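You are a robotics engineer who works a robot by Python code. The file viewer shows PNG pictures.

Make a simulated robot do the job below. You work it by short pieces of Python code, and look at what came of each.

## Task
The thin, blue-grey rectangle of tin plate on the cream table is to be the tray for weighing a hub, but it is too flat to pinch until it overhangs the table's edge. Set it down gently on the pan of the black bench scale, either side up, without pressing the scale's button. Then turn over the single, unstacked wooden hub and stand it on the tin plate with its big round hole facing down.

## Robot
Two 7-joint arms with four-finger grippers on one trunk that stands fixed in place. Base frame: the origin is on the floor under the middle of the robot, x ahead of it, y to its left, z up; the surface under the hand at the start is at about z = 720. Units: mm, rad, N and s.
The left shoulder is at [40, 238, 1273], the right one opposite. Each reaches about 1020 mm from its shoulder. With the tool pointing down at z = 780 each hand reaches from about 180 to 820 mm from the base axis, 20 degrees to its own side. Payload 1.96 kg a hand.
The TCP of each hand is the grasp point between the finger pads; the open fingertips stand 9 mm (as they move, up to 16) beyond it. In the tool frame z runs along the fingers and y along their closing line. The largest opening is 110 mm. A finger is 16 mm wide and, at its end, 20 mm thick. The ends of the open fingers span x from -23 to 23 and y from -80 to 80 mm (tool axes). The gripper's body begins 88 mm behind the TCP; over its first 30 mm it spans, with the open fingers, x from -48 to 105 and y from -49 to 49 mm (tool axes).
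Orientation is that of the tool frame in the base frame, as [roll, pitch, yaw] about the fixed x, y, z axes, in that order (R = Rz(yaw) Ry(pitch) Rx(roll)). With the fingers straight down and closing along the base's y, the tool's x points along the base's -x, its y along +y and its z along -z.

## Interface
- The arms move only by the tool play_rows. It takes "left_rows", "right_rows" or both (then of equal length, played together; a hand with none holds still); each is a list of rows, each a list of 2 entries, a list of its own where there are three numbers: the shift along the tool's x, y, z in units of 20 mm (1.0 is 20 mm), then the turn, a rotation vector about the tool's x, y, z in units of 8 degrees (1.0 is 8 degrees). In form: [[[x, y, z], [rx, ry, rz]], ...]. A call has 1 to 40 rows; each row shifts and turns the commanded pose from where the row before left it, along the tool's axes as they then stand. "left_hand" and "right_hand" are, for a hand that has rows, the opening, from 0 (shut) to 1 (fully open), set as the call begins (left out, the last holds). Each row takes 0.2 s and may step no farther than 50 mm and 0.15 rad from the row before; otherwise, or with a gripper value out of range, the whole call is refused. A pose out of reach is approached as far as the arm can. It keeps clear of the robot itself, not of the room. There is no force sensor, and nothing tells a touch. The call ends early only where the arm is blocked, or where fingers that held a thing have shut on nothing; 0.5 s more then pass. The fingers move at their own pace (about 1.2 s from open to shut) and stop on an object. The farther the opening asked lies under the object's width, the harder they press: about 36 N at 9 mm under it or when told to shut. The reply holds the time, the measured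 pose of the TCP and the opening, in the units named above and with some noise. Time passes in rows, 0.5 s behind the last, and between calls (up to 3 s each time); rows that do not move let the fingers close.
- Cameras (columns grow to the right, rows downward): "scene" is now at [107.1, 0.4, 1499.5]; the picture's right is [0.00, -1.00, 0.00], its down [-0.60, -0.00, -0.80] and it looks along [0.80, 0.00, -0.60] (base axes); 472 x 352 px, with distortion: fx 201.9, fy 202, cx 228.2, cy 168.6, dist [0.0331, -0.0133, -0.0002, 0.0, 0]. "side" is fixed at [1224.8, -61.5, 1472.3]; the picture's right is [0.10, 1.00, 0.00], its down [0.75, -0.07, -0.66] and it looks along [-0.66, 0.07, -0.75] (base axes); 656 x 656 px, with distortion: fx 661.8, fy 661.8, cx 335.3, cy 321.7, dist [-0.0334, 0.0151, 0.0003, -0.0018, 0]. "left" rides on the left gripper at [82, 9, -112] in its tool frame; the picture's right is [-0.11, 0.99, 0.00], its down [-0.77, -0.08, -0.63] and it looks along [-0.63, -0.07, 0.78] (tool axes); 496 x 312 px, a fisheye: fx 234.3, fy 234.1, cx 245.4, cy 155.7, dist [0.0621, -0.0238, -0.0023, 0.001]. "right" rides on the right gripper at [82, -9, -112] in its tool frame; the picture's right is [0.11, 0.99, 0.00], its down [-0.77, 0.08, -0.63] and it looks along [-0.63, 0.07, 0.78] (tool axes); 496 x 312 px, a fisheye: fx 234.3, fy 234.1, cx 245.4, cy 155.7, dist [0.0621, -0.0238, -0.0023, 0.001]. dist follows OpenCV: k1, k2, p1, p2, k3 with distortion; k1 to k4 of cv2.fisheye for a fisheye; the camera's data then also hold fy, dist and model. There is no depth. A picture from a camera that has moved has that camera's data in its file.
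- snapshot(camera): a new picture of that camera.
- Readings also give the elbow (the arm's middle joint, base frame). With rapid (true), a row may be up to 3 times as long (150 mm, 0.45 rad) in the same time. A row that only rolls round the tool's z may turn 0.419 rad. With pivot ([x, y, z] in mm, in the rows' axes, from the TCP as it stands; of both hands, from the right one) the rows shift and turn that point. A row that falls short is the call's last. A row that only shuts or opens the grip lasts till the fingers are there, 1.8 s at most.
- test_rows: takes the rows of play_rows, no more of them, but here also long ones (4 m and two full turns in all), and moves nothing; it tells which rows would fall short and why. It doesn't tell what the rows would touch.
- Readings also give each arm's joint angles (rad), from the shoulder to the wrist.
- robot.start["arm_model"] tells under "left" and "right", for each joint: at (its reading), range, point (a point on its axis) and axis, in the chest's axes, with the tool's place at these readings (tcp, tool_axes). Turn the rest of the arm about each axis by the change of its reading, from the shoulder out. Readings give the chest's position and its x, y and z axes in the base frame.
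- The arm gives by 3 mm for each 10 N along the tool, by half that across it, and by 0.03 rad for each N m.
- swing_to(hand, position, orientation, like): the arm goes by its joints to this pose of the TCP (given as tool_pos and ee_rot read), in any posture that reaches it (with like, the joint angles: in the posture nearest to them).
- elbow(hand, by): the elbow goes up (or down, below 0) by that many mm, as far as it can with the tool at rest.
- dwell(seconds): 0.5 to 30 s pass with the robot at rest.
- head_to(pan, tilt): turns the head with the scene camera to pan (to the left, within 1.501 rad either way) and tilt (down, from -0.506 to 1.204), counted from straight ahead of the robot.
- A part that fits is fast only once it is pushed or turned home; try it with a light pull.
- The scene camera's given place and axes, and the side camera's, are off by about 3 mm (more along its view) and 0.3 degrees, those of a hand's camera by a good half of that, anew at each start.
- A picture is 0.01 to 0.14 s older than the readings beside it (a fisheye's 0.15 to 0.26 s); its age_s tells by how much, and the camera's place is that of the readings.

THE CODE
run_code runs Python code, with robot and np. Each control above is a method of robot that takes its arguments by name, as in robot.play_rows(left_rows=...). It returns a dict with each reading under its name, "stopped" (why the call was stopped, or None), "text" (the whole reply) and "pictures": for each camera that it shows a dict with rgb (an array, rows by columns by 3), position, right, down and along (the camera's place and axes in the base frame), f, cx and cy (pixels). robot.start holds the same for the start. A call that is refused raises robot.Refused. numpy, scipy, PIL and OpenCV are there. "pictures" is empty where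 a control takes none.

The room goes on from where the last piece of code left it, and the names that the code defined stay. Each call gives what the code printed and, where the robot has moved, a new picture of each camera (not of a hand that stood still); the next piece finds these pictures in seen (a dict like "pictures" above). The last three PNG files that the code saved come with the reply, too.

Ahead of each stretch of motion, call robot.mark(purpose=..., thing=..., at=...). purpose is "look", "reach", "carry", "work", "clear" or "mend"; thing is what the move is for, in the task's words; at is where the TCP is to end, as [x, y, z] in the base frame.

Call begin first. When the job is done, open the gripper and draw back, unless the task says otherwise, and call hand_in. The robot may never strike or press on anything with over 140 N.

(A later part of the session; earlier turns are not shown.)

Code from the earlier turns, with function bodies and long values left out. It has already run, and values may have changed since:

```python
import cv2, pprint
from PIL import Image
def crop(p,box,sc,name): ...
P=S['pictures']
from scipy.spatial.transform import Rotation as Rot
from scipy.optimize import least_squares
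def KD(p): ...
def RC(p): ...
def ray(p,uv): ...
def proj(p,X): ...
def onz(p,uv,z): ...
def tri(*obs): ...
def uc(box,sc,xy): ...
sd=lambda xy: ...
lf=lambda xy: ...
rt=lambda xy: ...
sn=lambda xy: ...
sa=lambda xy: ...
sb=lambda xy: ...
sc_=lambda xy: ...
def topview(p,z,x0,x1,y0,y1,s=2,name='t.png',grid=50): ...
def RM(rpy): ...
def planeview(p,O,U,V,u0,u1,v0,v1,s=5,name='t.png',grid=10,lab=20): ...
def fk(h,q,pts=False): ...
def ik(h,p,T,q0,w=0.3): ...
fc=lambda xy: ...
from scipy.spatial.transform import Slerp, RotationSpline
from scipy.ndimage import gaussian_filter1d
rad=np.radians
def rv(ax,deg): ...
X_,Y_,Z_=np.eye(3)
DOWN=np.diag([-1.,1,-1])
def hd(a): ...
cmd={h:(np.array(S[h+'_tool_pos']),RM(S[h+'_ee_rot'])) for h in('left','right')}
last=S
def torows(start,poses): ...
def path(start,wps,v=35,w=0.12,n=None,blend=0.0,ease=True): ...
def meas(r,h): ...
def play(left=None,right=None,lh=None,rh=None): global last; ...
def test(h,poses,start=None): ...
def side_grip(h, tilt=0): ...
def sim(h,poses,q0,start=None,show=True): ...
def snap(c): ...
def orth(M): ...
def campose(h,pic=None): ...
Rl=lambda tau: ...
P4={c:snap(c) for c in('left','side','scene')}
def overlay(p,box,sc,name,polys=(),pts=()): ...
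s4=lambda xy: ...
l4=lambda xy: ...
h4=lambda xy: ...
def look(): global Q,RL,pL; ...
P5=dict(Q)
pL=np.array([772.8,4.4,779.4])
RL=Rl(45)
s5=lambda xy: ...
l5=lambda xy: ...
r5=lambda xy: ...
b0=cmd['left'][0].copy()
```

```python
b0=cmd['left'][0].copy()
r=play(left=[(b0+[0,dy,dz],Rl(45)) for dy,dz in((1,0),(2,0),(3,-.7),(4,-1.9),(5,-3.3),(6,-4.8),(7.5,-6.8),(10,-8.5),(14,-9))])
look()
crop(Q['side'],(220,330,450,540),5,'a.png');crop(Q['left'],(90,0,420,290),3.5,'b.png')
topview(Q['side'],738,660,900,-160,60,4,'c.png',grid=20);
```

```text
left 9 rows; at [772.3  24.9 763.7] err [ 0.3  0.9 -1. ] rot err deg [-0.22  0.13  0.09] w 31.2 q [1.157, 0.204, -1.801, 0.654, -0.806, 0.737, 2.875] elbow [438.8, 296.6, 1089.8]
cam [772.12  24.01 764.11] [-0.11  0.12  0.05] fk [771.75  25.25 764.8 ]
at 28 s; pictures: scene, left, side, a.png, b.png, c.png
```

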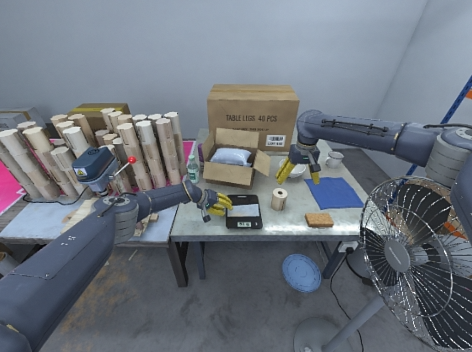

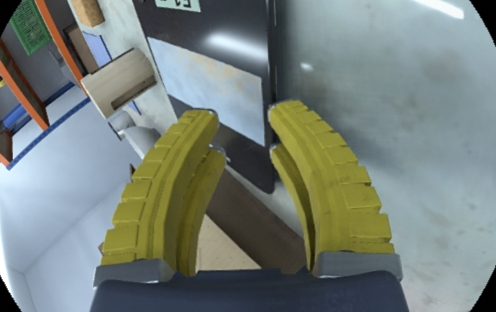

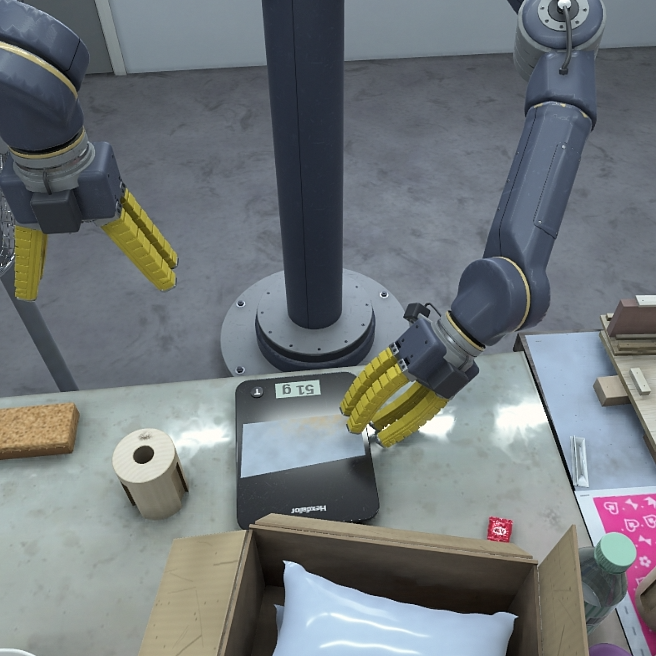

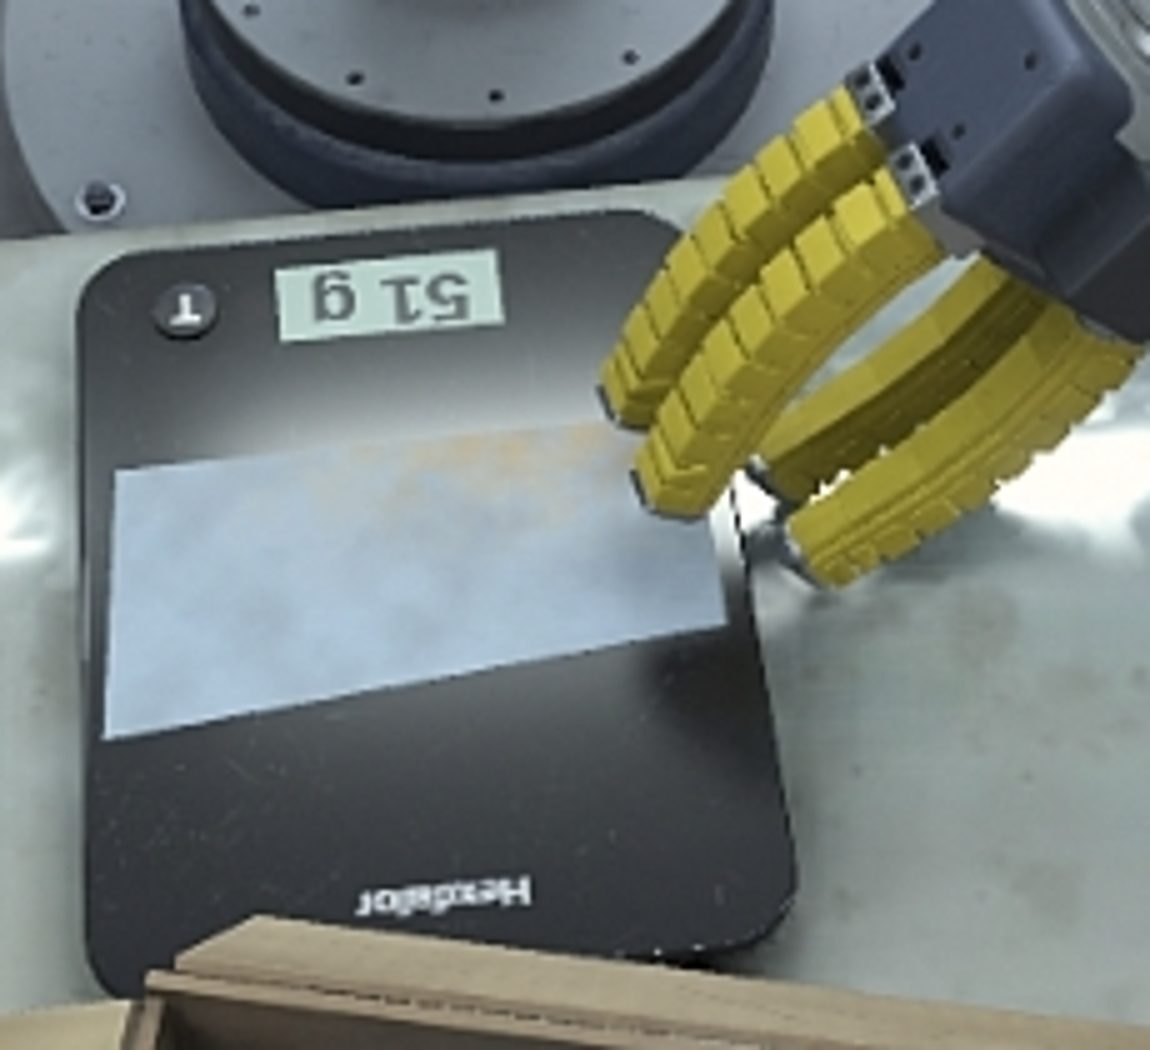

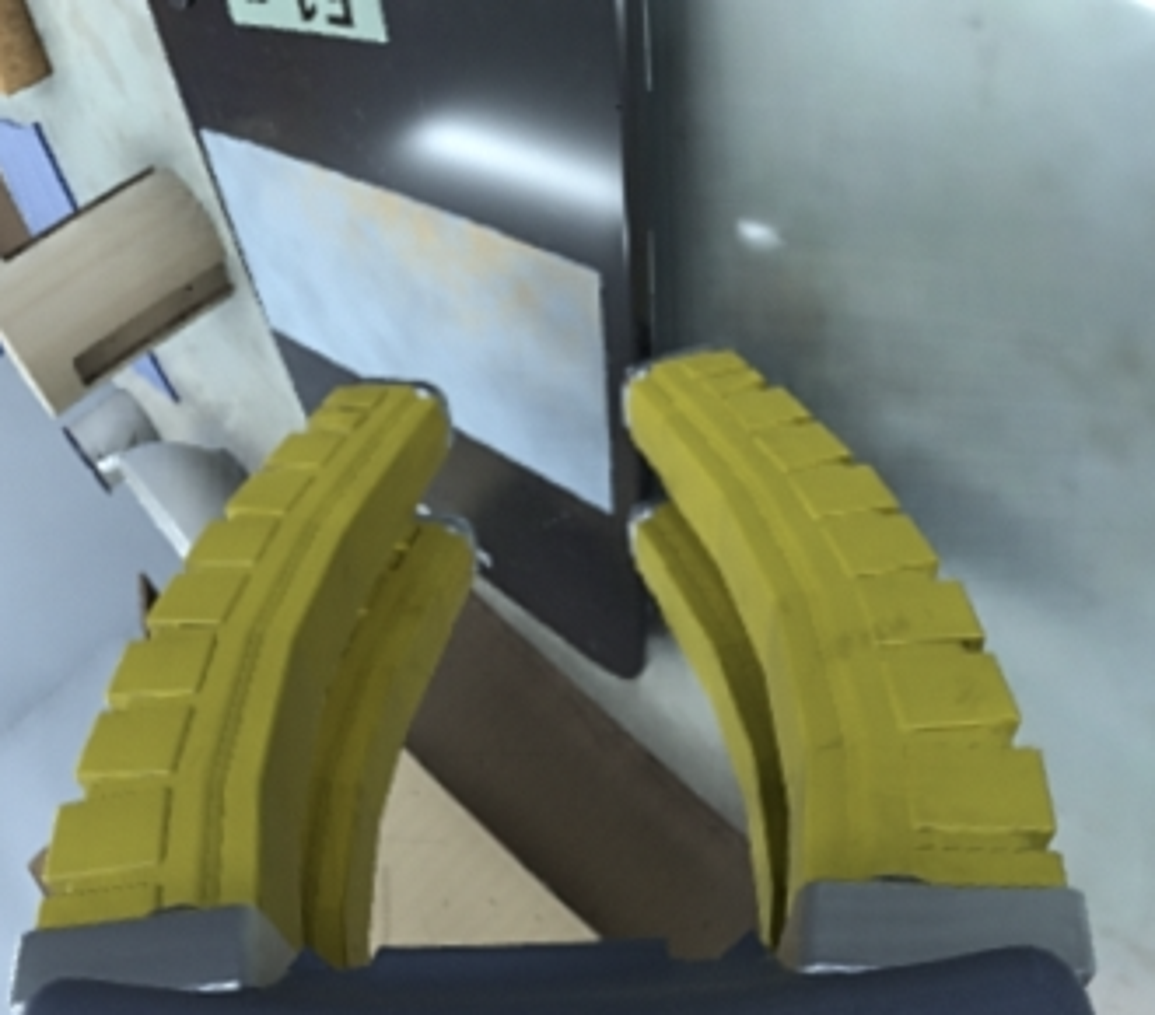

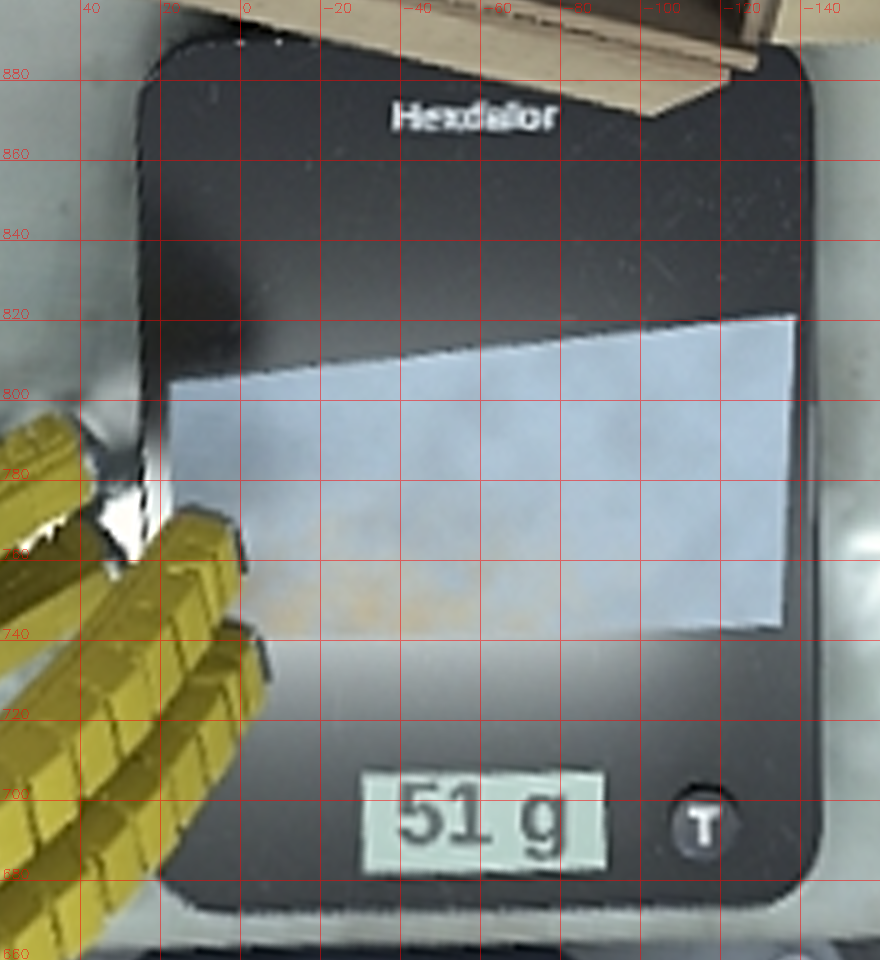

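```python
P6=dict(Q)
def rimfit(p,c,z,r0):
    g=p['rgb'].astype(np.float32);s=g[...,0]-g[...,2]*0.6
    pts=[]
    for a in np.arange(0,360,6):
        rs=np.arange(r0-5,r0+5,.1);X=np.r_[c,z]+rs[:,None]*hd(a);uv=proj(p,X).astype(np.float32)
        v=cv2.remap(s,uv[None,:,0],uv[None,:,1],cv2.INTER_CUBIC)[0];d=np.abs(np.gradient(gaussian_filter1d(v,4)))
        pts.append(X[d.argmax(),:2])
    pts=np.array(pts);f=least_squares(lambda x:np.linalg.norm(pts-x[:2],axis=1)-x[2],[*c,r0],loss='soft_l1',f_scale=.3);return f.x
for z in(810,814):
    print(z,[rimfit(P6[c],onz(P6[c],proj(P6[c],[823,-240.7,813.8])[0],z)[:2],z,35) for c in('side','right')])
def unwrap(p,c,r,z0,z1,s=5):
    A,Zz=np.meshgrid(np.arange(0,360,1/3),np.arange(z1,z0,-1/s*2))
    X=np.c_[c[0]+r*np.cos(rad(A.ravel())),c[1]+r*np.sin(rad(A.ravel())),Zz.ravel()]
    uv=proj(p,X).reshape(*A.shape,2).astype(np.float32);im=cv2.remap(p['rgb'],uv[...,0],uv[...,1],cv2.INTER_CUBIC).copy()
    vis=(((p['position']-X)[:,:2]*(X[:,:2]-c)).sum(1)>0).reshape(A.shape);im[~vis]=0
    for a in range(0,360,10):
        cv2.line(im,(a*3,0),(a*3,12),(255,0,0),1)
        if a%30==0: cv2.putText(im,str(a),(a*3,25),0,.45,(255,0,0),1)
    for z in range(720,z1,20): cv2.putText(im,'_'+str(z),(0,int((z1-z)*s/2)),0,.45,(255,0,0),1)
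    return im
hc=np.array([823,-240.7])
Image.fromarray(np.vstack([unwrap(p,hc,35,710,830) for p in(P6['side'],P6['right'],P5['left'],P4['left'])])).save('a.png')
circ=lambda c,z,r:np.array([np.r_[c,z]+r*hd(a) for a in range(0,360,10)])
overlay(P4['left'],(150,0,270,100),9,'b.png',polys=[circ(hc,720,35),circ(hc,813,35)])
overlay(P6['side'],(90,410,210,540),7,'c.png',polys=[circ(hc,720,35),circ(hc,813,35)])
```

```text
810 [array([ 820.93, -240.84,   35.07]), array([ 825.56, -241.98,   35.34])]
814 [array([ 823.38, -239.75,   34.86]), array([ 822.96, -242.29,   34.82])]
at 28 s; pictures: a.png, b.png, c.png
```

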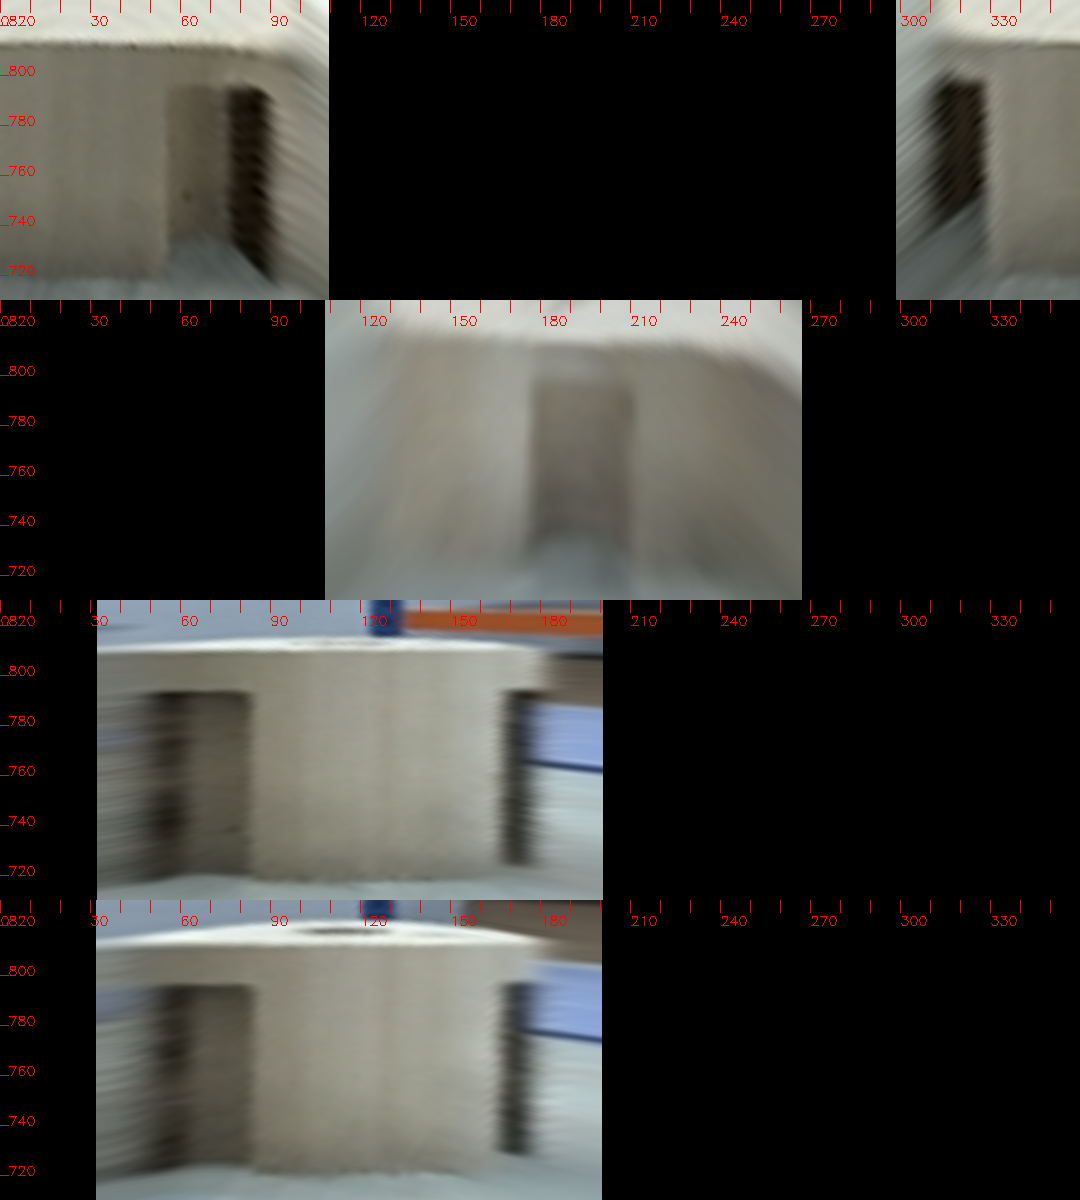

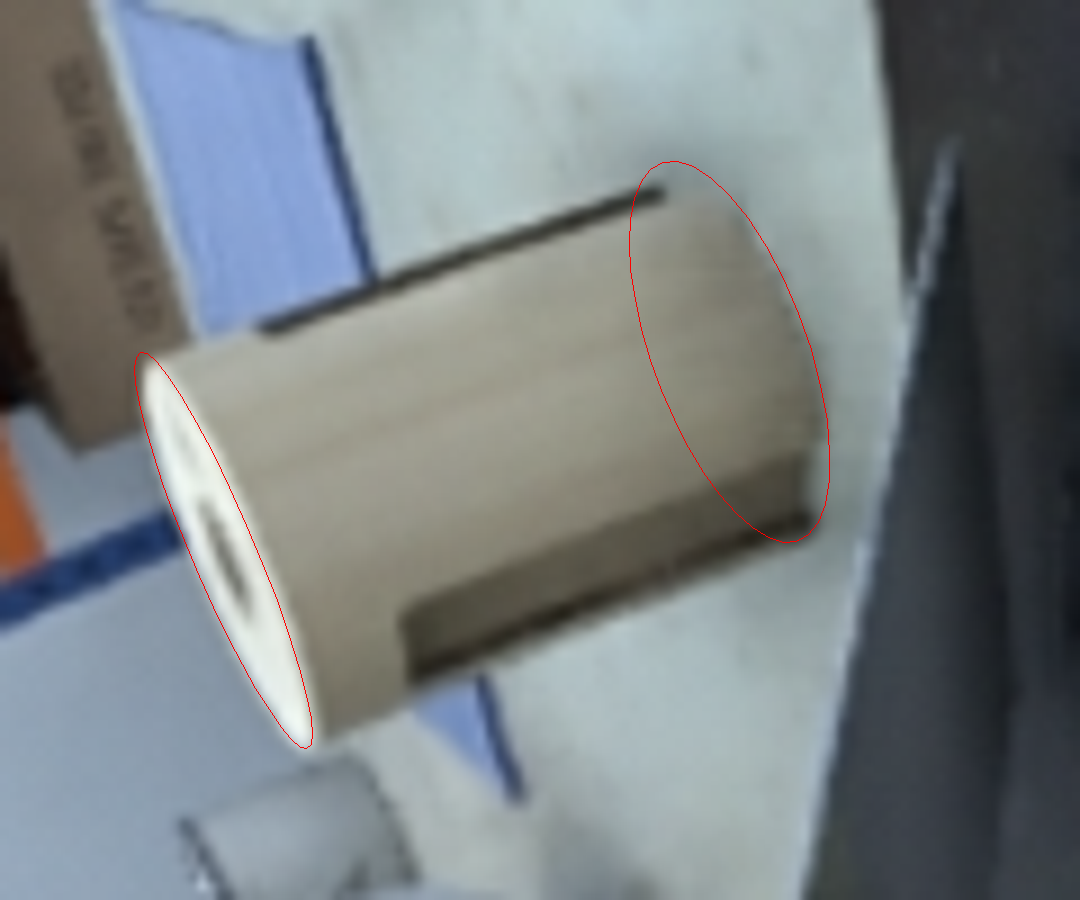

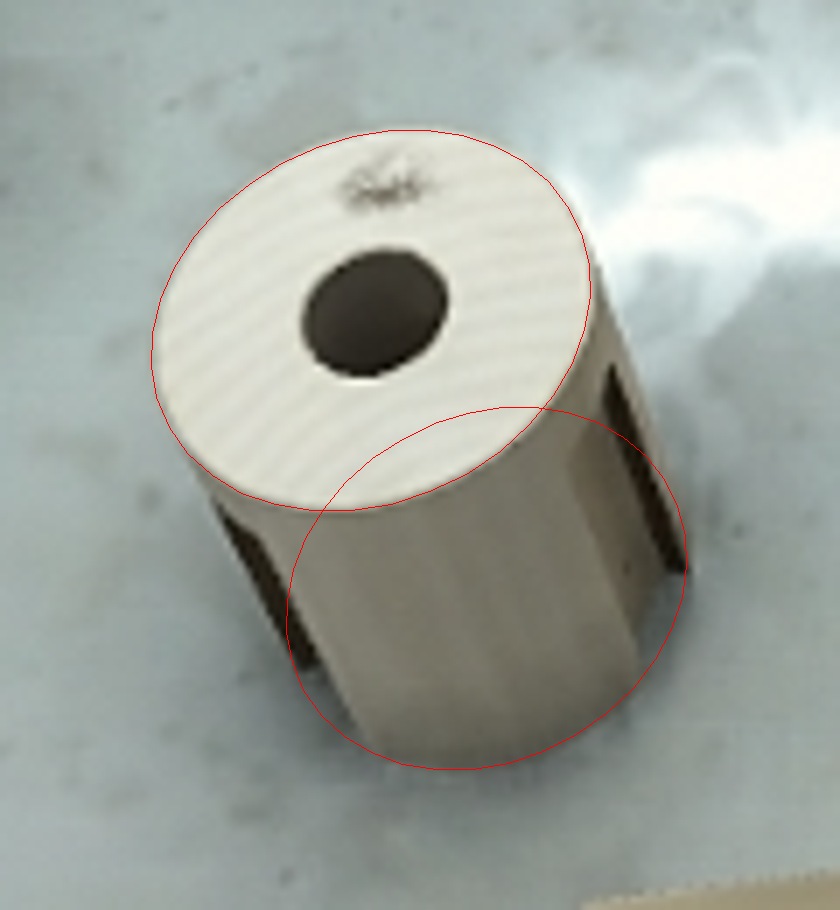

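```python
crop(P6['scene'],(345,160,472,352),6,'a.png');crop(P6['side'],(0,180,50,300),9,'b.png')
rim=[fc(xy) for xy in[(560,283),(500,287),(450,305),(400,340),(355,385),(325,460),(313,550),(320,640),(345,740),(400,870),(470,970),(560,1060),(640,295),(720,325)]]
rim+=[(P6['side'],(0.5,273)),(P6['side'],(7,266)),(P6['side'],(13,257))]
def res(x):
    c=x[:3];n=hd(x[4])*np.cos(rad(x[5]))+Z_*np.sin(rad(x[5]));o_=[]
    for p,uv in rim:
        o,d=ray(p,uv);X=o+d*((c-o)@n)/(d@n);o_.append(np.linalg.norm(X-c)-x[3])
    return np.r_[o_,0.3*x[5],0.3*np.cross(hd(x[4])[:2],c[:2]-[412,-512])]
f=least_squares(res,[410,-480,990,205,90,0]);print(f.x,f.fun);FAN=f.x
```

```text
[ 425.91 -492.63  981.34  206.03   86.43    1.01] [-0.76  0.15 -0.34 -1.2   3.61  1.14 -1.08 -3.43 -4.71 -1.4  -2.18 -1.69
 -0.45  0.74 -0.25  3.86  7.99  0.3  -3.8 ]
at 28 s; pictures: a.png, b.png
```

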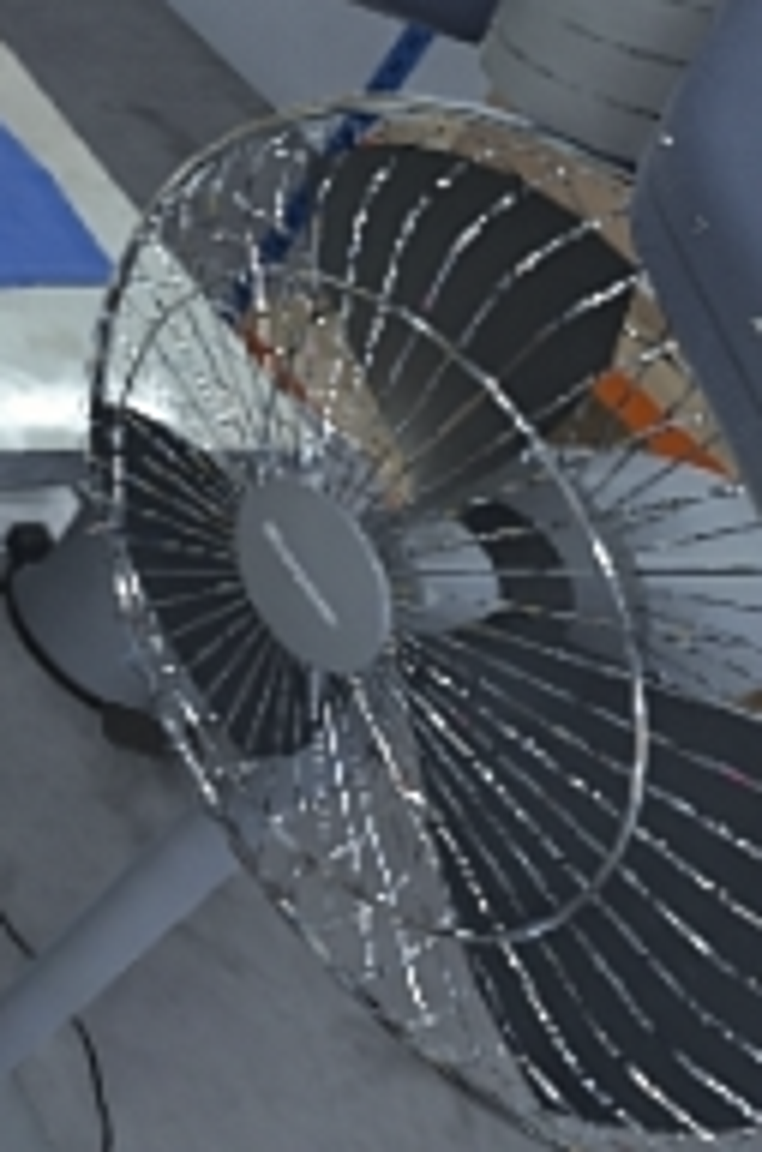

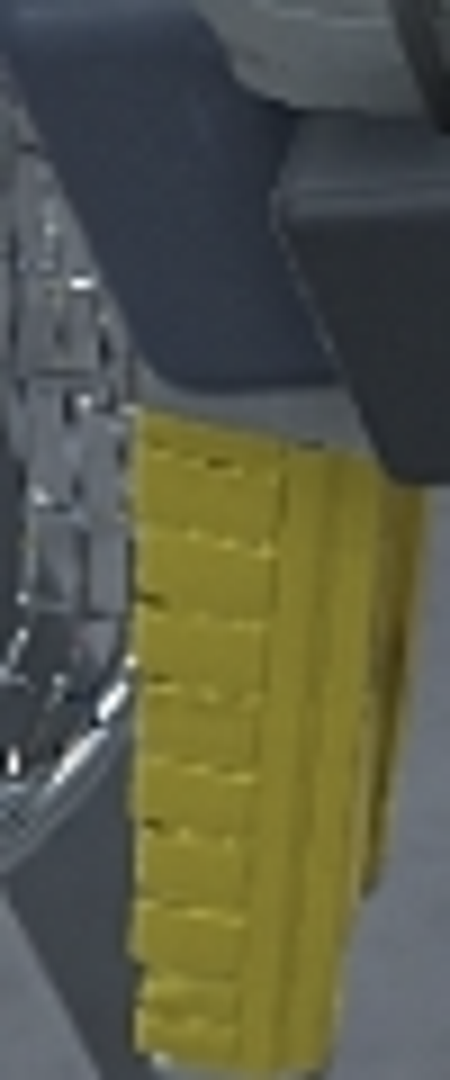

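```python
def fanclr(q):
    p,T,J=fk('right',q,True);pts=np.vstack([np.linspace(a,b,12) for a,b in((J[1],J[3]),(J[3],J[4]),(J[4],J[5]),(J[5],p))])
    n=hd(FAN[4]);d=pts-FAN[:3];a=d@n;rr=np.linalg.norm(d-np.outer(a,n),axis=1)
    return (np.hypot(a,np.maximum(rr-160,0))-50).min()-62
H0=(np.array([823,-241,766.2]),rv(Z_,-20))
GR=(np.array([0,0,28.]),rv(Y_,-18)@DOWN)
GL=(np.array([0,0,-28.]),rv(X_,180)@rv(Y_,-21)@DOWN)
Hf=(np.array([777.8,-67,738+46.2]),rv(Z_,-22)@rv(X_,180))
comp=lambda A,B:(A[0]+A[1]@B[0],A[1]@B[1])
up=lambda A,d:(A[0]+np.array(d,float),A[1])
def plans(Hm):
    g=comp(H0,GR)
    pr=[up(g,[-15,5,80]),g,up(g,[-10,4,60]),comp(Hm,GR),up(comp(Hm,GR),60*Hm[1][:,2])]
    pl=[up(cmd['left'],[-10,30,50]),up(comp(Hm,GL),-70*Hm[1][:,2]),comp(Hm,GL),up(comp(Hf,GL),[0,0,60]),comp(Hf,GL)]
    return pr,pl
for pos,rho,yaw in[((720,40,980),0,0),((720,40,980),30,0),((740,0,930),30,-10),((700,60,1050),0,0),((740,20,950),-20,-10),((730,20,940),55,0)]:
    Hm=(np.array(pos,float),rv(Z_,yaw)@rv(Y_,rho)@rv(X_,90));pr,pl=plans(Hm)
    print('---',pos,rho,yaw)
    qr=sim('right',pr,last['right_joint angles']);print('fan',np.array([fanclr(q) for q in qr]).round())
    ql=sim('left',pl,last['left_joint angles']);print('max step',np.abs(np.diff(qr,axis=0)).max(),np.abs(np.diff(ql,axis=0)).max())
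```

```text
--- (720, 40, 980) 0 0
[ 808. -236.  874.] [ 1.43  0.37 -1.85  0.98  1.7  -1.25  1.43] 0.0 elbow [ 457. -370. 1205.]
[ 823. -241.  794.] [ 1.29  0.26 -1.82  0.67  1.68 -1.12  1.22] 0.0 elbow [ 456. -320. 1145.]
[ 813. -237.  854.] [ 1.4   0.35 -1.84  0.91  1.69 -1.21  1.38] 0.0 elbow [ 458. -359. 1190.]
[720.  12. 980.] [ 0.76  0.36 -0.82  1.25  2.46 -0.8   0.3 ] 0.0 elbow [ 348. -372.  984.]
[720. -48. 980.] [ 0.75  0.44 -0.78  1.25  2.53 -0.9   0.3 ] 0.0 elbow [ 335. -406.  988.]
fan [ 23.  17.  17.  28.  33.  43.  62.  43.  32.   8. -13. -33. -51. -66.
 -72. -71. -64. -48. -26.   4. -14. -31.]
[762.  54. 815.] [ 1.29  0.34 -1.94  0.92 -0.71  0.63  2.98] 0.0 elbow [ 447.  356. 1143.]
[720. 138. 980.] [ 0.96  0.69 -1.27  1.26 -0.33  0.81  2.55] 0.0 elbow [ 340.  497. 1074.]
[720.  68. 980.] [ 0.96  0.6  -1.28  1.3  -0.31  0.66  2.6 ] 0.0 elbow [ 358.  464. 1062.]
[778. -67. 872.] [ 1.45 -0.29 -2.55  0.36 -0.98  1.03  2.98] 38.0 elbow [ 452.   96. 1195.]
[778. -67. 812.] [ 1.3  -0.32 -2.55  0.2  -1.02  0.98  2.98] 25.2 elbow [ 430.   80. 1135.]
max step 0.14490071354622314 0.36460603414174625
--- (720, 40, 980) 30 0
[ 808. -236.  874.] [ 1.43  0.37 -1.85  0.98  1.7  -1.25  1.43] 0.0 elbow [ 457. -370. 1205.]
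[ 823. -241.  794.] [ 1.29  0.26 -1.82  0.67  1.68 -1.12  1.22] 0.0 elbow [ 456. -320. 1145.]
[ 813. -237.  854.] [ 1.4   0.35 -1.84  0.91  1.69 -1.21  1.38] 0.0 elbow [ 458. -359. 1190.]
[720.  12. 980.] [ 0.91  0.44 -1.04  1.28  2.44 -0.74  0.92] 0.0 elbow [ 375. -400. 1032.]
[720. -48. 980.] [ 0.88  0.52 -0.99  1.28  2.52 -0.84  0.9 ] 0.0 elbow [ 359. -433. 1035.]
fan [ 23.  17.  17.  28.  33.  43.  62.  43.  32.  17.   2. -12. -26. -39.
 -49. -52. -52. -47. -38. -23. -40. -57.]
[762.  54. 815.] [ 1.29  0.34 -1.94  0.92 -0.71  0.63  2.98] 0.0 elbow [ 447.  356. 1143.]
[720. 138. 980.] [ 1.27  0.72 -1.75  1.29 -0.05  0.75  2.98] 0.0 elbow [ 376.  506. 1164.]
[720.  68. 980.] [ 1.28  0.63 -1.76  1.33  0.05  0.6   2.98] 0.0 elbow [ 398.  473. 1159.]
[778. -67. 872.] [ 1.45 -0.29 -2.55  0.36 -0.98  1.03  2.98] 38.0 elbow [ 452.   96. 1195.]
[778. -67. 812.] [ 1.3  -0.32 -2.55  0.2  -1.02  0.98  2.98] 25.2 elbow [ 430.   80. 1135.]
max step 0.13258047000018736 0.23937700450355426
--- (740, 0, 930) 30 -10
[ 808. -236.  874.] [ 1.43  0.37 -1.85  0.98  1.7  -1.25  1.43] 0.0 elbow [ 457. -370. 1205.]
[ 823. -241.  794.] [ 1.29  0.26 -1.82  0.67  1.68 -1.12  1.22] 0.0 elbow [ 456. -320. 1145.]
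[ 813. -237.  854.] [ 1.4   0.35 -1.84  0.91  1.69 -1.21  1.38] 0.0 elbow [ 458. -359. 1190.]
[735. -28. 930.] [ 0.8   0.46 -0.97  1.28  2.35 -0.59  0.85] 0.0 elbow [ 344. -409. 1000.]
[725. -87. 930.] [ 0.75  0.55 -0.91  1.31  2.42 -0.67  0.83] 0.0 elbow [ 322. -446. 1002.]
fan [ 23.  17.  17.  28.  33.  43.  62.  43.  32.  14.  -3. -20. -37. -51.
 -61. -65. -66. -62. -51. -34. -54. -72.]
[762.  54. 815.] [ 1.29  0.34 -1.94  0.92 -0.71  0.63  2.98] 0.0 elbow [ 447.  356. 1143.]
[757.  97. 930.] [ 1.18  0.45 -1.64  0.78 -0.39  1.21  2.92] 0.0 elbow [ 420.  399. 1113.]
[745.  28. 930.] [ 1.18  0.4  -1.66  0.9  -0.31  1.02  2.98] 0.0 elbow [ 426.  382. 1111.]
[778. -67. 872.] [ 1.45 -0.29 -2.55  0.36 -0.98  1.03  2.98] 38.0 elbow [ 452.   96. 1195.]
[778. -67. 812.] [ 1.3  -0.32 -2.55  0.2  -1.02  0.98  2.98] 25.2 elbow [ 430.   80. 1135.]
max step 0.13258047000018736 0.21077838271762372
--- (700, 60, 1050) 0 0
[ 808. -236.  874.] [ 1.43  0.37 -1.85  0.98  1.7  -1.25  1.43] 0.0 elbow [ 457. -370. 1205.]
[ 823. -241.  794.] [ 1.29  0.26 -1.82  0.67  1.68 -1.12  1.22] 0.0 elbow [ 456. -320. 1145.]
[ 813. -237.  854.] [ 1.4   0.35 -1.84  0.91  1.69 -1.21  1.38] 0.0 elbow [ 458. -359. 1190.]
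[ 700.   32. 1050.] [ 0.84  0.42 -0.9   1.46  2.3  -0.63  0.51] 0.0 elbow [ 360. -396. 1010.]
[ 700.  -28. 1050.] [ 0.8   0.51 -0.83  1.47  2.4  -0.73  0.49] 0.0 elbow [ 342. -431. 1012.]
fan [ 23.  17.  17.  28.  33.  43.  62.  43.  32.   8. -12. -30. -47. -63.
 -78. -84. -79. -68. -48. -20. -38. -56.]
[762.  54. 815.] [ 1.29  0.34 -1.94  0.92 -0.71  0.63  2.98] 0.0 elbow [ 447.  356. 1143.]
[ 700.  158. 1050.] [ 1.03  0.82 -1.28  1.45 -0.31  0.71  2.69] 0.0 elbow [ 324.  539. 1114.]
[ 700.   88. 1050.] [ 1.04  0.73 -1.3   1.5  -0.29  0.55  2.74] 0.0 elbow [ 348.  508. 1103.]
[778. -67. 872.] [ 1.45 -0.29 -2.55  0.36 -0.98  1.03  2.98] 38.0 elbow [ 452.   96. 1195.]
[778. -67. 812.] [ 1.3  -0.32 -2.55  0.2  -1.02  0.98  2.98] 25.2 elbow [ 430.   80. 1135.]
max step 0.13258047000018736 0.39486685422404305
--- (740, 20, 950) -20 -10
[ 808. -236.  874.] [ 1.43  0.37 -1.85  0.98  1.7  -1.25  1.43] 0.0 elbow [ 457. -370. 1205.]
[ 823. -241.  794.] [ 1.29  0.26 -1.82  0.67  1.68 -1.12  1.22] 0.0 elbow [ 456. -320. 1145.]
[ 813. -237.  854.] [ 1.4   0.35 -1.84  0.91  1.69 -1.21  1.38] 0.0 elbow [ 458. -359. 1190.]
[735.  -8. 950.] [ 0.62  0.27 -0.6   1.2   2.41 -0.78 -0.18] 0.0 elbow [ 312. -337.  937.]
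[725. -67. 950.] [ 0.58  0.36 -0.56  1.25  2.47 -0.85 -0.16] 0.0 elbow [ 295. -377.  938.]
fan [ 23.  17.  17.  28.  33.  43.  62.  43.  32.   3. -22. -44. -64. -80.
 -86. -84. -69. -41.  -4.  36.  15.  -5.]
[762.  54. 815.] [ 1.29  0.34 -1.94  0.92 -0.71  0.63  2.98] 0.0 elbow [ 447.  356. 1143.]
[757. 117. 950.] [ 1.03  0.38 -1.32  0.6  -0.49  1.51  1.92] 0.0 elbow [ 405.  375. 1062.]
[745.  48. 950.] [ 1.    0.37 -1.3   0.77 -0.43  1.28  1.99] 0.0 elbow [ 401.  367. 1050.]
[778. -67. 872.] [ 1.45 -0.29 -2.55  0.36 -0.98  1.03  2.98] 38.0 elbow [ 452.   96. 1195.]
[778. -67. 812.] [ 1.3  -0.32 -2.55  0.2  -1.02  0.98  2.98] 25.2 elbow [ 430.   80. 1135.]
max step 0.28742478622668016 0.3985876961477446
--- (730, 20, 940) 55 0
[ 808. -236.  874.] [ 1.43  0.37 -1.85  0.98  1.7  -1.25  1.43] 0.0 elbow [ 457. -370. 1205.]
[ 823. -241.  794.] [ 1.29  0.26 -1.82  0.67  1.68 -1.12  1.22] 0.0 elbow [ 456. -320. 1145.]
[ 813. -237.  854.] [ 1.4   0.35 -1.84  0.91  1.69 -1.21  1.38] 0.0 elbow [ 458. -359. 1190.]
[730.  -8. 940.] [ 0.99  0.42 -1.16  1.1   2.6  -0.92  1.27] 0.0 elbow [ 393. -392. 1054.]
[730. -68. 940.] [ 0.97  0.5  -1.12  1.09  2.67 -1.02  1.26] 0.0 elbow [ 380. -424. 1058.]
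fan [ 23.  17.  17.  28.  33.  43.  62.  43.  32.  26.  19.  12.   4.  -3.
 -10. -16. -19. -21. -21. -19. -14. -31. -46.]
[762.  54. 815.] [ 1.29  0.34 -1.94  0.92 -0.71  0.63  2.98] 0.0 elbow [ 447.  356. 1143.]
[730. 118. 940.] [ 1.56  0.45 -2.49  1.12  0.52  1.05  2.98] 0.0 elbow [ 446.  413. 1243.]
[730.  48. 940.] [ 1.56  0.37 -2.46  1.15  0.63  0.93  2.98] 0.0 elbow [ 460.  377. 1242.]
[778. -67. 872.] [ 1.45 -0.29 -2.55  0.36 -0.98  1.03  2.98] 38.0 elbow [ 452.   96. 1195.]
[778. -67. 812.] [ 1.3  -0.32 -2.55  0.2  -1.02  0.98  2.98] 25.2 elbow [ 430.   80. 1135.]
max step 0.13258047000018736 0.16101682714648222
at 28 s; pictures: none, as the robot has not moved
```

```python
GL=(np.array([0,0,-28.]),rv(X_,180)@rv(Y_,-21)@DOWN@rv(Z_,180))
def bywrist(w,R): return (np.array(w,float)+228*R[:,2],R)
def mixR(A,B,t): return Slerp([0,1],Rot.from_matrix([A,B]))(t).as_matrix()
def worstfan(q):
    p,T,J=fk('right',q,True);ax=J[5]-J[1];n=hd(FAN[4]);w=1e9
    for a in range(0,360,15):
        E=(J[3:5]-J[1])@rv(ax,a).T+J[1];pts=np.vstack([np.linspace(u,v,8) for u,v in((J[1],E[0]),(E[0],E[1]),(E[1],J[5]))])
        d=pts-FAN[:3];s=d@n;rr=np.linalg.norm(d-np.outer(s,n),axis=1);w=min(w,(np.hypot(s,np.maximum(rr-160,0))-112).min())
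    return w
def plans(Hm):
    g=comp(H0,GR);m=comp(Hm,GR)
    pr=[(np.array([790,-235,950.]),mixR(cmd['right'][1],g[1],.6)),up(g,[-15,5,80]),g,up(g,[-5,4,50]),bywrist([745,-150,1075],mixR(g[1],m[1],.25)),m,up(m,60*Hm[1][:,2])]
    pl=[up(cmd['left'],[-5,35,60]),up(comp(Hm,GL),-70*Hm[1][:,2]),comp(Hm,GL),up(comp(Hf,GL),[0,0,60]),comp(Hf,GL)]
    return pr,pl
for pos,rho,yaw in[((770,130,960),55,0),((760,130,980),45,5),((760,150,970),60,8)]:
    Hm=(np.array(pos,float),rv(Z_,yaw)@rv(Y_,rho)@rv(X_,90));pr,pl=plans(Hm)
    print('---',pos,rho,yaw)
    qr=sim('right',pr,last['right_joint angles']);print('fan',np.array([fanclr(q) for q in qr]).round(),np.array([worstfan(q) for q in qr]).round())
    ql=sim('left',pl,last['left_joint angles']);print('max step',np.abs(np.diff(qr,axis=0)).max(),np.abs(np.diff(ql,axis=0)).max())
print(fanclr(last['right_joint angles']))
```

```text
--- (770, 130, 960) 55 0
[ 790. -235.  950.] [ 1.53  0.42 -1.81  1.04  1.93 -1.45  1.28] 0.0 elbow [ 456. -389. 1250.]
[ 808. -236.  874.] [ 1.43  0.37 -1.86  0.98  1.7  -1.24  1.43] 0.0 elbow [ 457. -370. 1206.]
[ 823. -241.  794.] [ 1.29  0.26 -1.83  0.67  1.69 -1.11  1.22] 0.0 elbow [ 456. -320. 1146.]
[ 818. -237.  844.] [ 1.38  0.32 -1.85  0.85  1.7  -1.19  1.34] 0.0 elbow [ 459. -349. 1183.]
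[787. -97. 857.] [ 1.35  0.27 -1.71  0.9   1.93 -1.17  1.45] 0.0 elbow [ 463. -323. 1173.]
[770. 102. 960.] [ 1.06  0.16 -1.13  0.83  2.53 -0.93  1.29] 0.0 elbow [ 432. -281. 1070.]
[770.  42. 960.] [ 1.05  0.26 -1.11  0.89  2.57 -0.99  1.3 ] 0.0 elbow [ 423. -325. 1068.]
fan [ 32.  34.  40.  31.  29.  33.  44.  63.  48.  40.  45.  51.  57.  63.
  62.  61.  62.  64.  68.  73.  79.  88. 100.  77.  55.] [-35. -20.  -1.   2.   9.  21.  37.  59.  42.  29.  35.  43.  50.  59.
  61.  61.  62.  64.  68.  70.  74.  81.  90.  66.  44.]
[767.  59. 825.] [ 1.3   0.34 -1.94  0.92 -0.72  0.65  2.98] 0.0 elbow [ 448.  359. 1149.]
[770. 228. 960.] [ 1.12  0.59 -1.24  0.77 -0.93  1.37  0.42] 0.0 elbow [ 389.  459. 1113.]
[770. 158. 960.] [ 1.1   0.55 -1.24  0.89 -0.92  1.19  0.56] 0.0 elbow [ 395.  443. 1104.]
[778. -67. 872.] [ 1.46 -0.04 -2.    0.87 -1.88  1.01  0.36] 0.0 elbow [ 476.  192. 1210.]
[778. -67. 812.] [ 1.35 -0.08 -2.    0.72 -1.87  0.95  0.3 ] 0.0 elbow [ 464.  171. 1164.]
max step 0.12405422737559535 0.20569576356274982
--- (760, 130, 980) 45 5
[ 790. -235.  950.] [ 1.53  0.42 -1.81  1.04  1.93 -1.45  1.28] 0.0 elbow [ 456. -389. 1250.]
[ 808. -236.  874.] [ 1.43  0.37 -1.86  0.98  1.7  -1.24  1.43] 0.0 elbow [ 457. -370. 1206.]
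[ 823. -241.  794.] [ 1.29  0.26 -1.83  0.67  1.69 -1.11  1.22] 0.0 elbow [ 456. -320. 1146.]
[ 818. -237.  844.] [ 1.38  0.32 -1.85  0.85  1.7  -1.19  1.34] 0.0 elbow [ 459. -349. 1183.]
[790. -94. 859.] [ 1.35  0.27 -1.7   0.9   1.92 -1.15  1.39] 0.0 elbow [ 463. -323. 1172.]
[762. 102. 980.] [ 1.06  0.17 -1.09  0.86  2.55 -1.    1.13] 0.0 elbow [ 432. -284. 1072.]
[768.  42. 980.] [ 1.05  0.25 -1.07  0.87  2.6  -1.08  1.13] 0.0 elbow [ 426. -321. 1072.]
fan [32. 34. 40. 31. 29. 33. 44. 63. 48. 40. 44. 50. 56. 62. 59. 56. 55. 57.
 60. 65. 73. 83. 97. 77. 59.] [-35. -20.  -1.   2.   9.  21.  37.  59.  42.  29.  35.  42.  50.  59.
  58.  56.  55.  57.  60.  62.  67.  75.  84.  64.  45.]
[767.  59. 825.] [ 1.3   0.34 -1.94  0.92 -0.72  0.65  2.98] 0.0 elbow [ 448.  359. 1149.]
[751. 228. 980.] [ 0.99  0.72 -1.08  1.1  -0.94  1.06  0.51] 0.0 elbow [ 342.  507. 1092.]
[758. 158. 980.] [ 1.    0.64 -1.11  1.16 -0.96  0.92  0.63] 0.0 elbow [ 360.  480. 1084.]
[778. -67. 872.] [ 1.45 -0.03 -1.96  0.87 -1.92  1.03  0.35] 0.0 elbow [ 475.  194. 1206.]
[778. -67. 812.] [ 1.34 -0.08 -1.96  0.72 -1.91  0.97  0.3 ] 0.0 elbow [ 463.  173. 1160.]
max step 0.12405422737559535 0.2023229992602431
--- (760, 150, 970) 60 8
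[ 790. -235.  950.] [ 1.53  0.42 -1.81  1.04  1.93 -1.45  1.28] 0.0 elbow [ 456. -389. 1250.]
[ 808. -236.  874.] [ 1.43  0.37 -1.86  0.98  1.7  -1.24  1.43] 0.0 elbow [ 457. -370. 1206.]
[ 823. -241.  794.] [ 1.29  0.26 -1.83  0.67  1.69 -1.11  1.22] 0.0 elbow [ 456. -320. 1146.]
[ 818. -237.  844.] [ 1.38  0.32 -1.85  0.85  1.7  -1.19  1.34] 0.0 elbow [ 459. -349. 1183.]
[777. -99. 855.] [ 1.35  0.27 -1.71  0.9   1.97 -1.22  1.45] 0.0 elbow [ 463. -323. 1173.]
[764. 122. 970.] [ 1.14  0.05 -1.15  0.58  2.69 -1.23  1.34] 0.0 elbow [ 448. -229. 1101.]
[772.  63. 970.] [ 1.14  0.13 -1.13  0.59  2.73 -1.32  1.35] 0.0 elbow [ 447. -265. 1101.]
fan [ 32.  34.  40.  31.  29.  33.  44.  63.  48.  40.  45.  51.  57.  63.
  68.  75.  83.  92. 102. 113. 124. 135. 146. 131. 117.] [-35. -20.  -1.   2.   9.  21.  37.  59.  42.  29.  35.  43.  50.  59.
  68.  75.  83.  92. 102. 111. 122. 132. 143. 126. 110.]
[767.  59. 825.] [ 1.3   0.34 -1.94  0.92 -0.72  0.65  2.98] 0.0 elbow [ 448.  359. 1149.]
[746. 247. 970.] [ 1.05  0.75 -1.19  1.07 -0.9   1.1   0.74] 0.0 elbow [ 345.  517. 1111.]
[756. 178. 970.] [ 1.06  0.67 -1.21  1.12 -0.91  0.96  0.85] 0.0 elbow [ 364.  489. 1104.]
[778. -67. 872.] [ 1.46 -0.04 -2.    0.87 -1.87  1.01  0.36] 0.0 elbow [ 476.  192. 1211.]
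[778. -67. 812.] [ 1.35 -0.09 -2.    0.72 -1.87  0.95  0.3 ] 0.0 elbow [ 464.  171. 1164.]
max step 0.12405422737559535 0.2026636448696275
33.8002668443354
at 28 s; pictures: none, as the robot has not moved
```

```python
Hm=(np.array([762.,140,965]),rv(Z_,5)@rv(Y_,58)@rv(X_,90));pr,pl=plans(Hm)
g=comp(H0,GR)
pr[0]=bywrist([770,-215,1185],mixR(cmd['right'][1],g[1],.4));pr[1]=up(g,[-3,1,62]);print(pr[0][0])
qr=sim('right',pr,last['right_joint angles']);print('fan',np.array([fanclr(q) for q in qr]).round(),np.array([worstfan(q) for q in qr]).round())
test('right',pr);test('left',pl);
```

```text
[ 797.86 -221.84  958.81]
[ 798. -222.  959.] [ 1.53  0.36 -1.78  0.91  2.04 -1.52  1.15] 0.0 elbow [ 465. -362. 1250.]
[ 820. -240.  856.] [ 1.4   0.33 -1.86  0.86  1.72 -1.2   1.34] 0.0 elbow [ 460. -352. 1192.]
[ 823. -241.  794.] [ 1.3   0.26 -1.85  0.67  1.7  -1.1   1.22] 0.0 elbow [ 457. -319. 1148.]
[ 818. -237.  844.] [ 1.39  0.32 -1.87  0.85  1.71 -1.18  1.34] 0.0 elbow [ 460. -348. 1185.]
[781. -98. 856.] [ 1.36  0.27 -1.73  0.9   1.97 -1.19  1.44] 0.0 elbow [ 464. -323. 1176.]
[764. 112. 965.] [ 1.11  0.11 -1.16  0.71  2.65 -1.1   1.32] 0.0 elbow [ 442. -257. 1087.]
[770.  52. 965.] [ 1.1   0.2  -1.14  0.74  2.69 -1.17  1.32] 0.0 elbow [ 438. -296. 1086.]
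fan [ 36.  45.  61.  49.  41.  40.  47.  63.  49.  41.  46.  52.  58.  64.
  66.  69.  73.  79.  85.  93. 102. 112. 123. 103.  85.] [-26.  -1.  30.  23.  23.  26.  39.  59.  42.  29.  35.  43.  50.  59.
  64.  69.  73.  79.  85.  91.  98. 107. 117.  96.  77.]
every row is in reach
every row is in reach
at 28 s; pictures: scene, side
```

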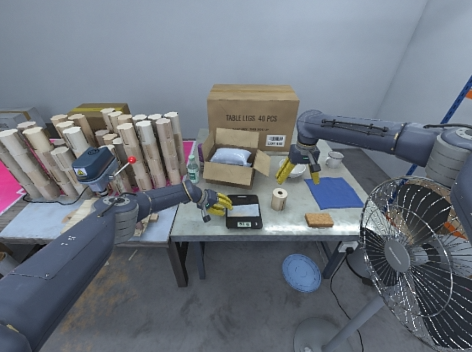

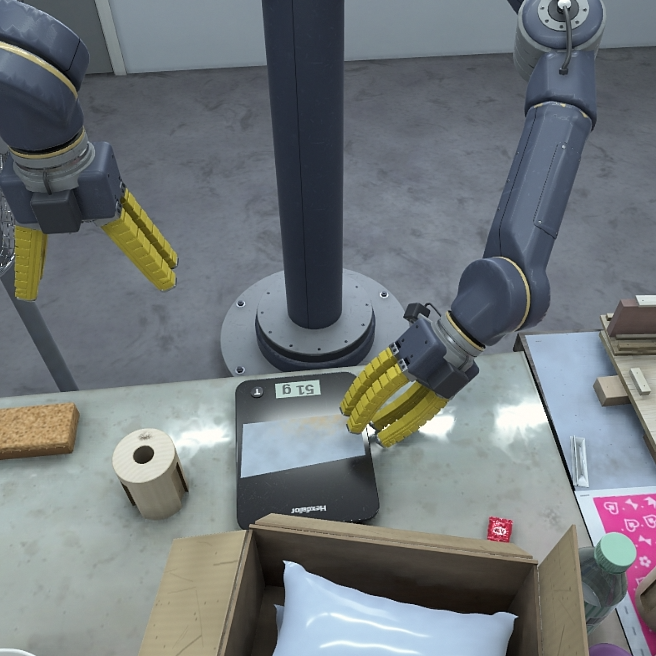

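```python
crop(P6['scene'],(30,110,190,250),7,'a.png');crop(P['left'],(260,50,496,312),4,'b.png');crop(P['side'],(560,270,656,440),6,'c.png')
w=pl[1];print(w[0],w[0]-228*w[1][:,2],w[0]+w[1]@[105,0,-95])
```

```text
[753.46 237.63 965.  ] [ 691.77  445.9  1034.29] [776.23 366.42 910.74]
at 28 s; pictures: a.png, b.png, c.png
```

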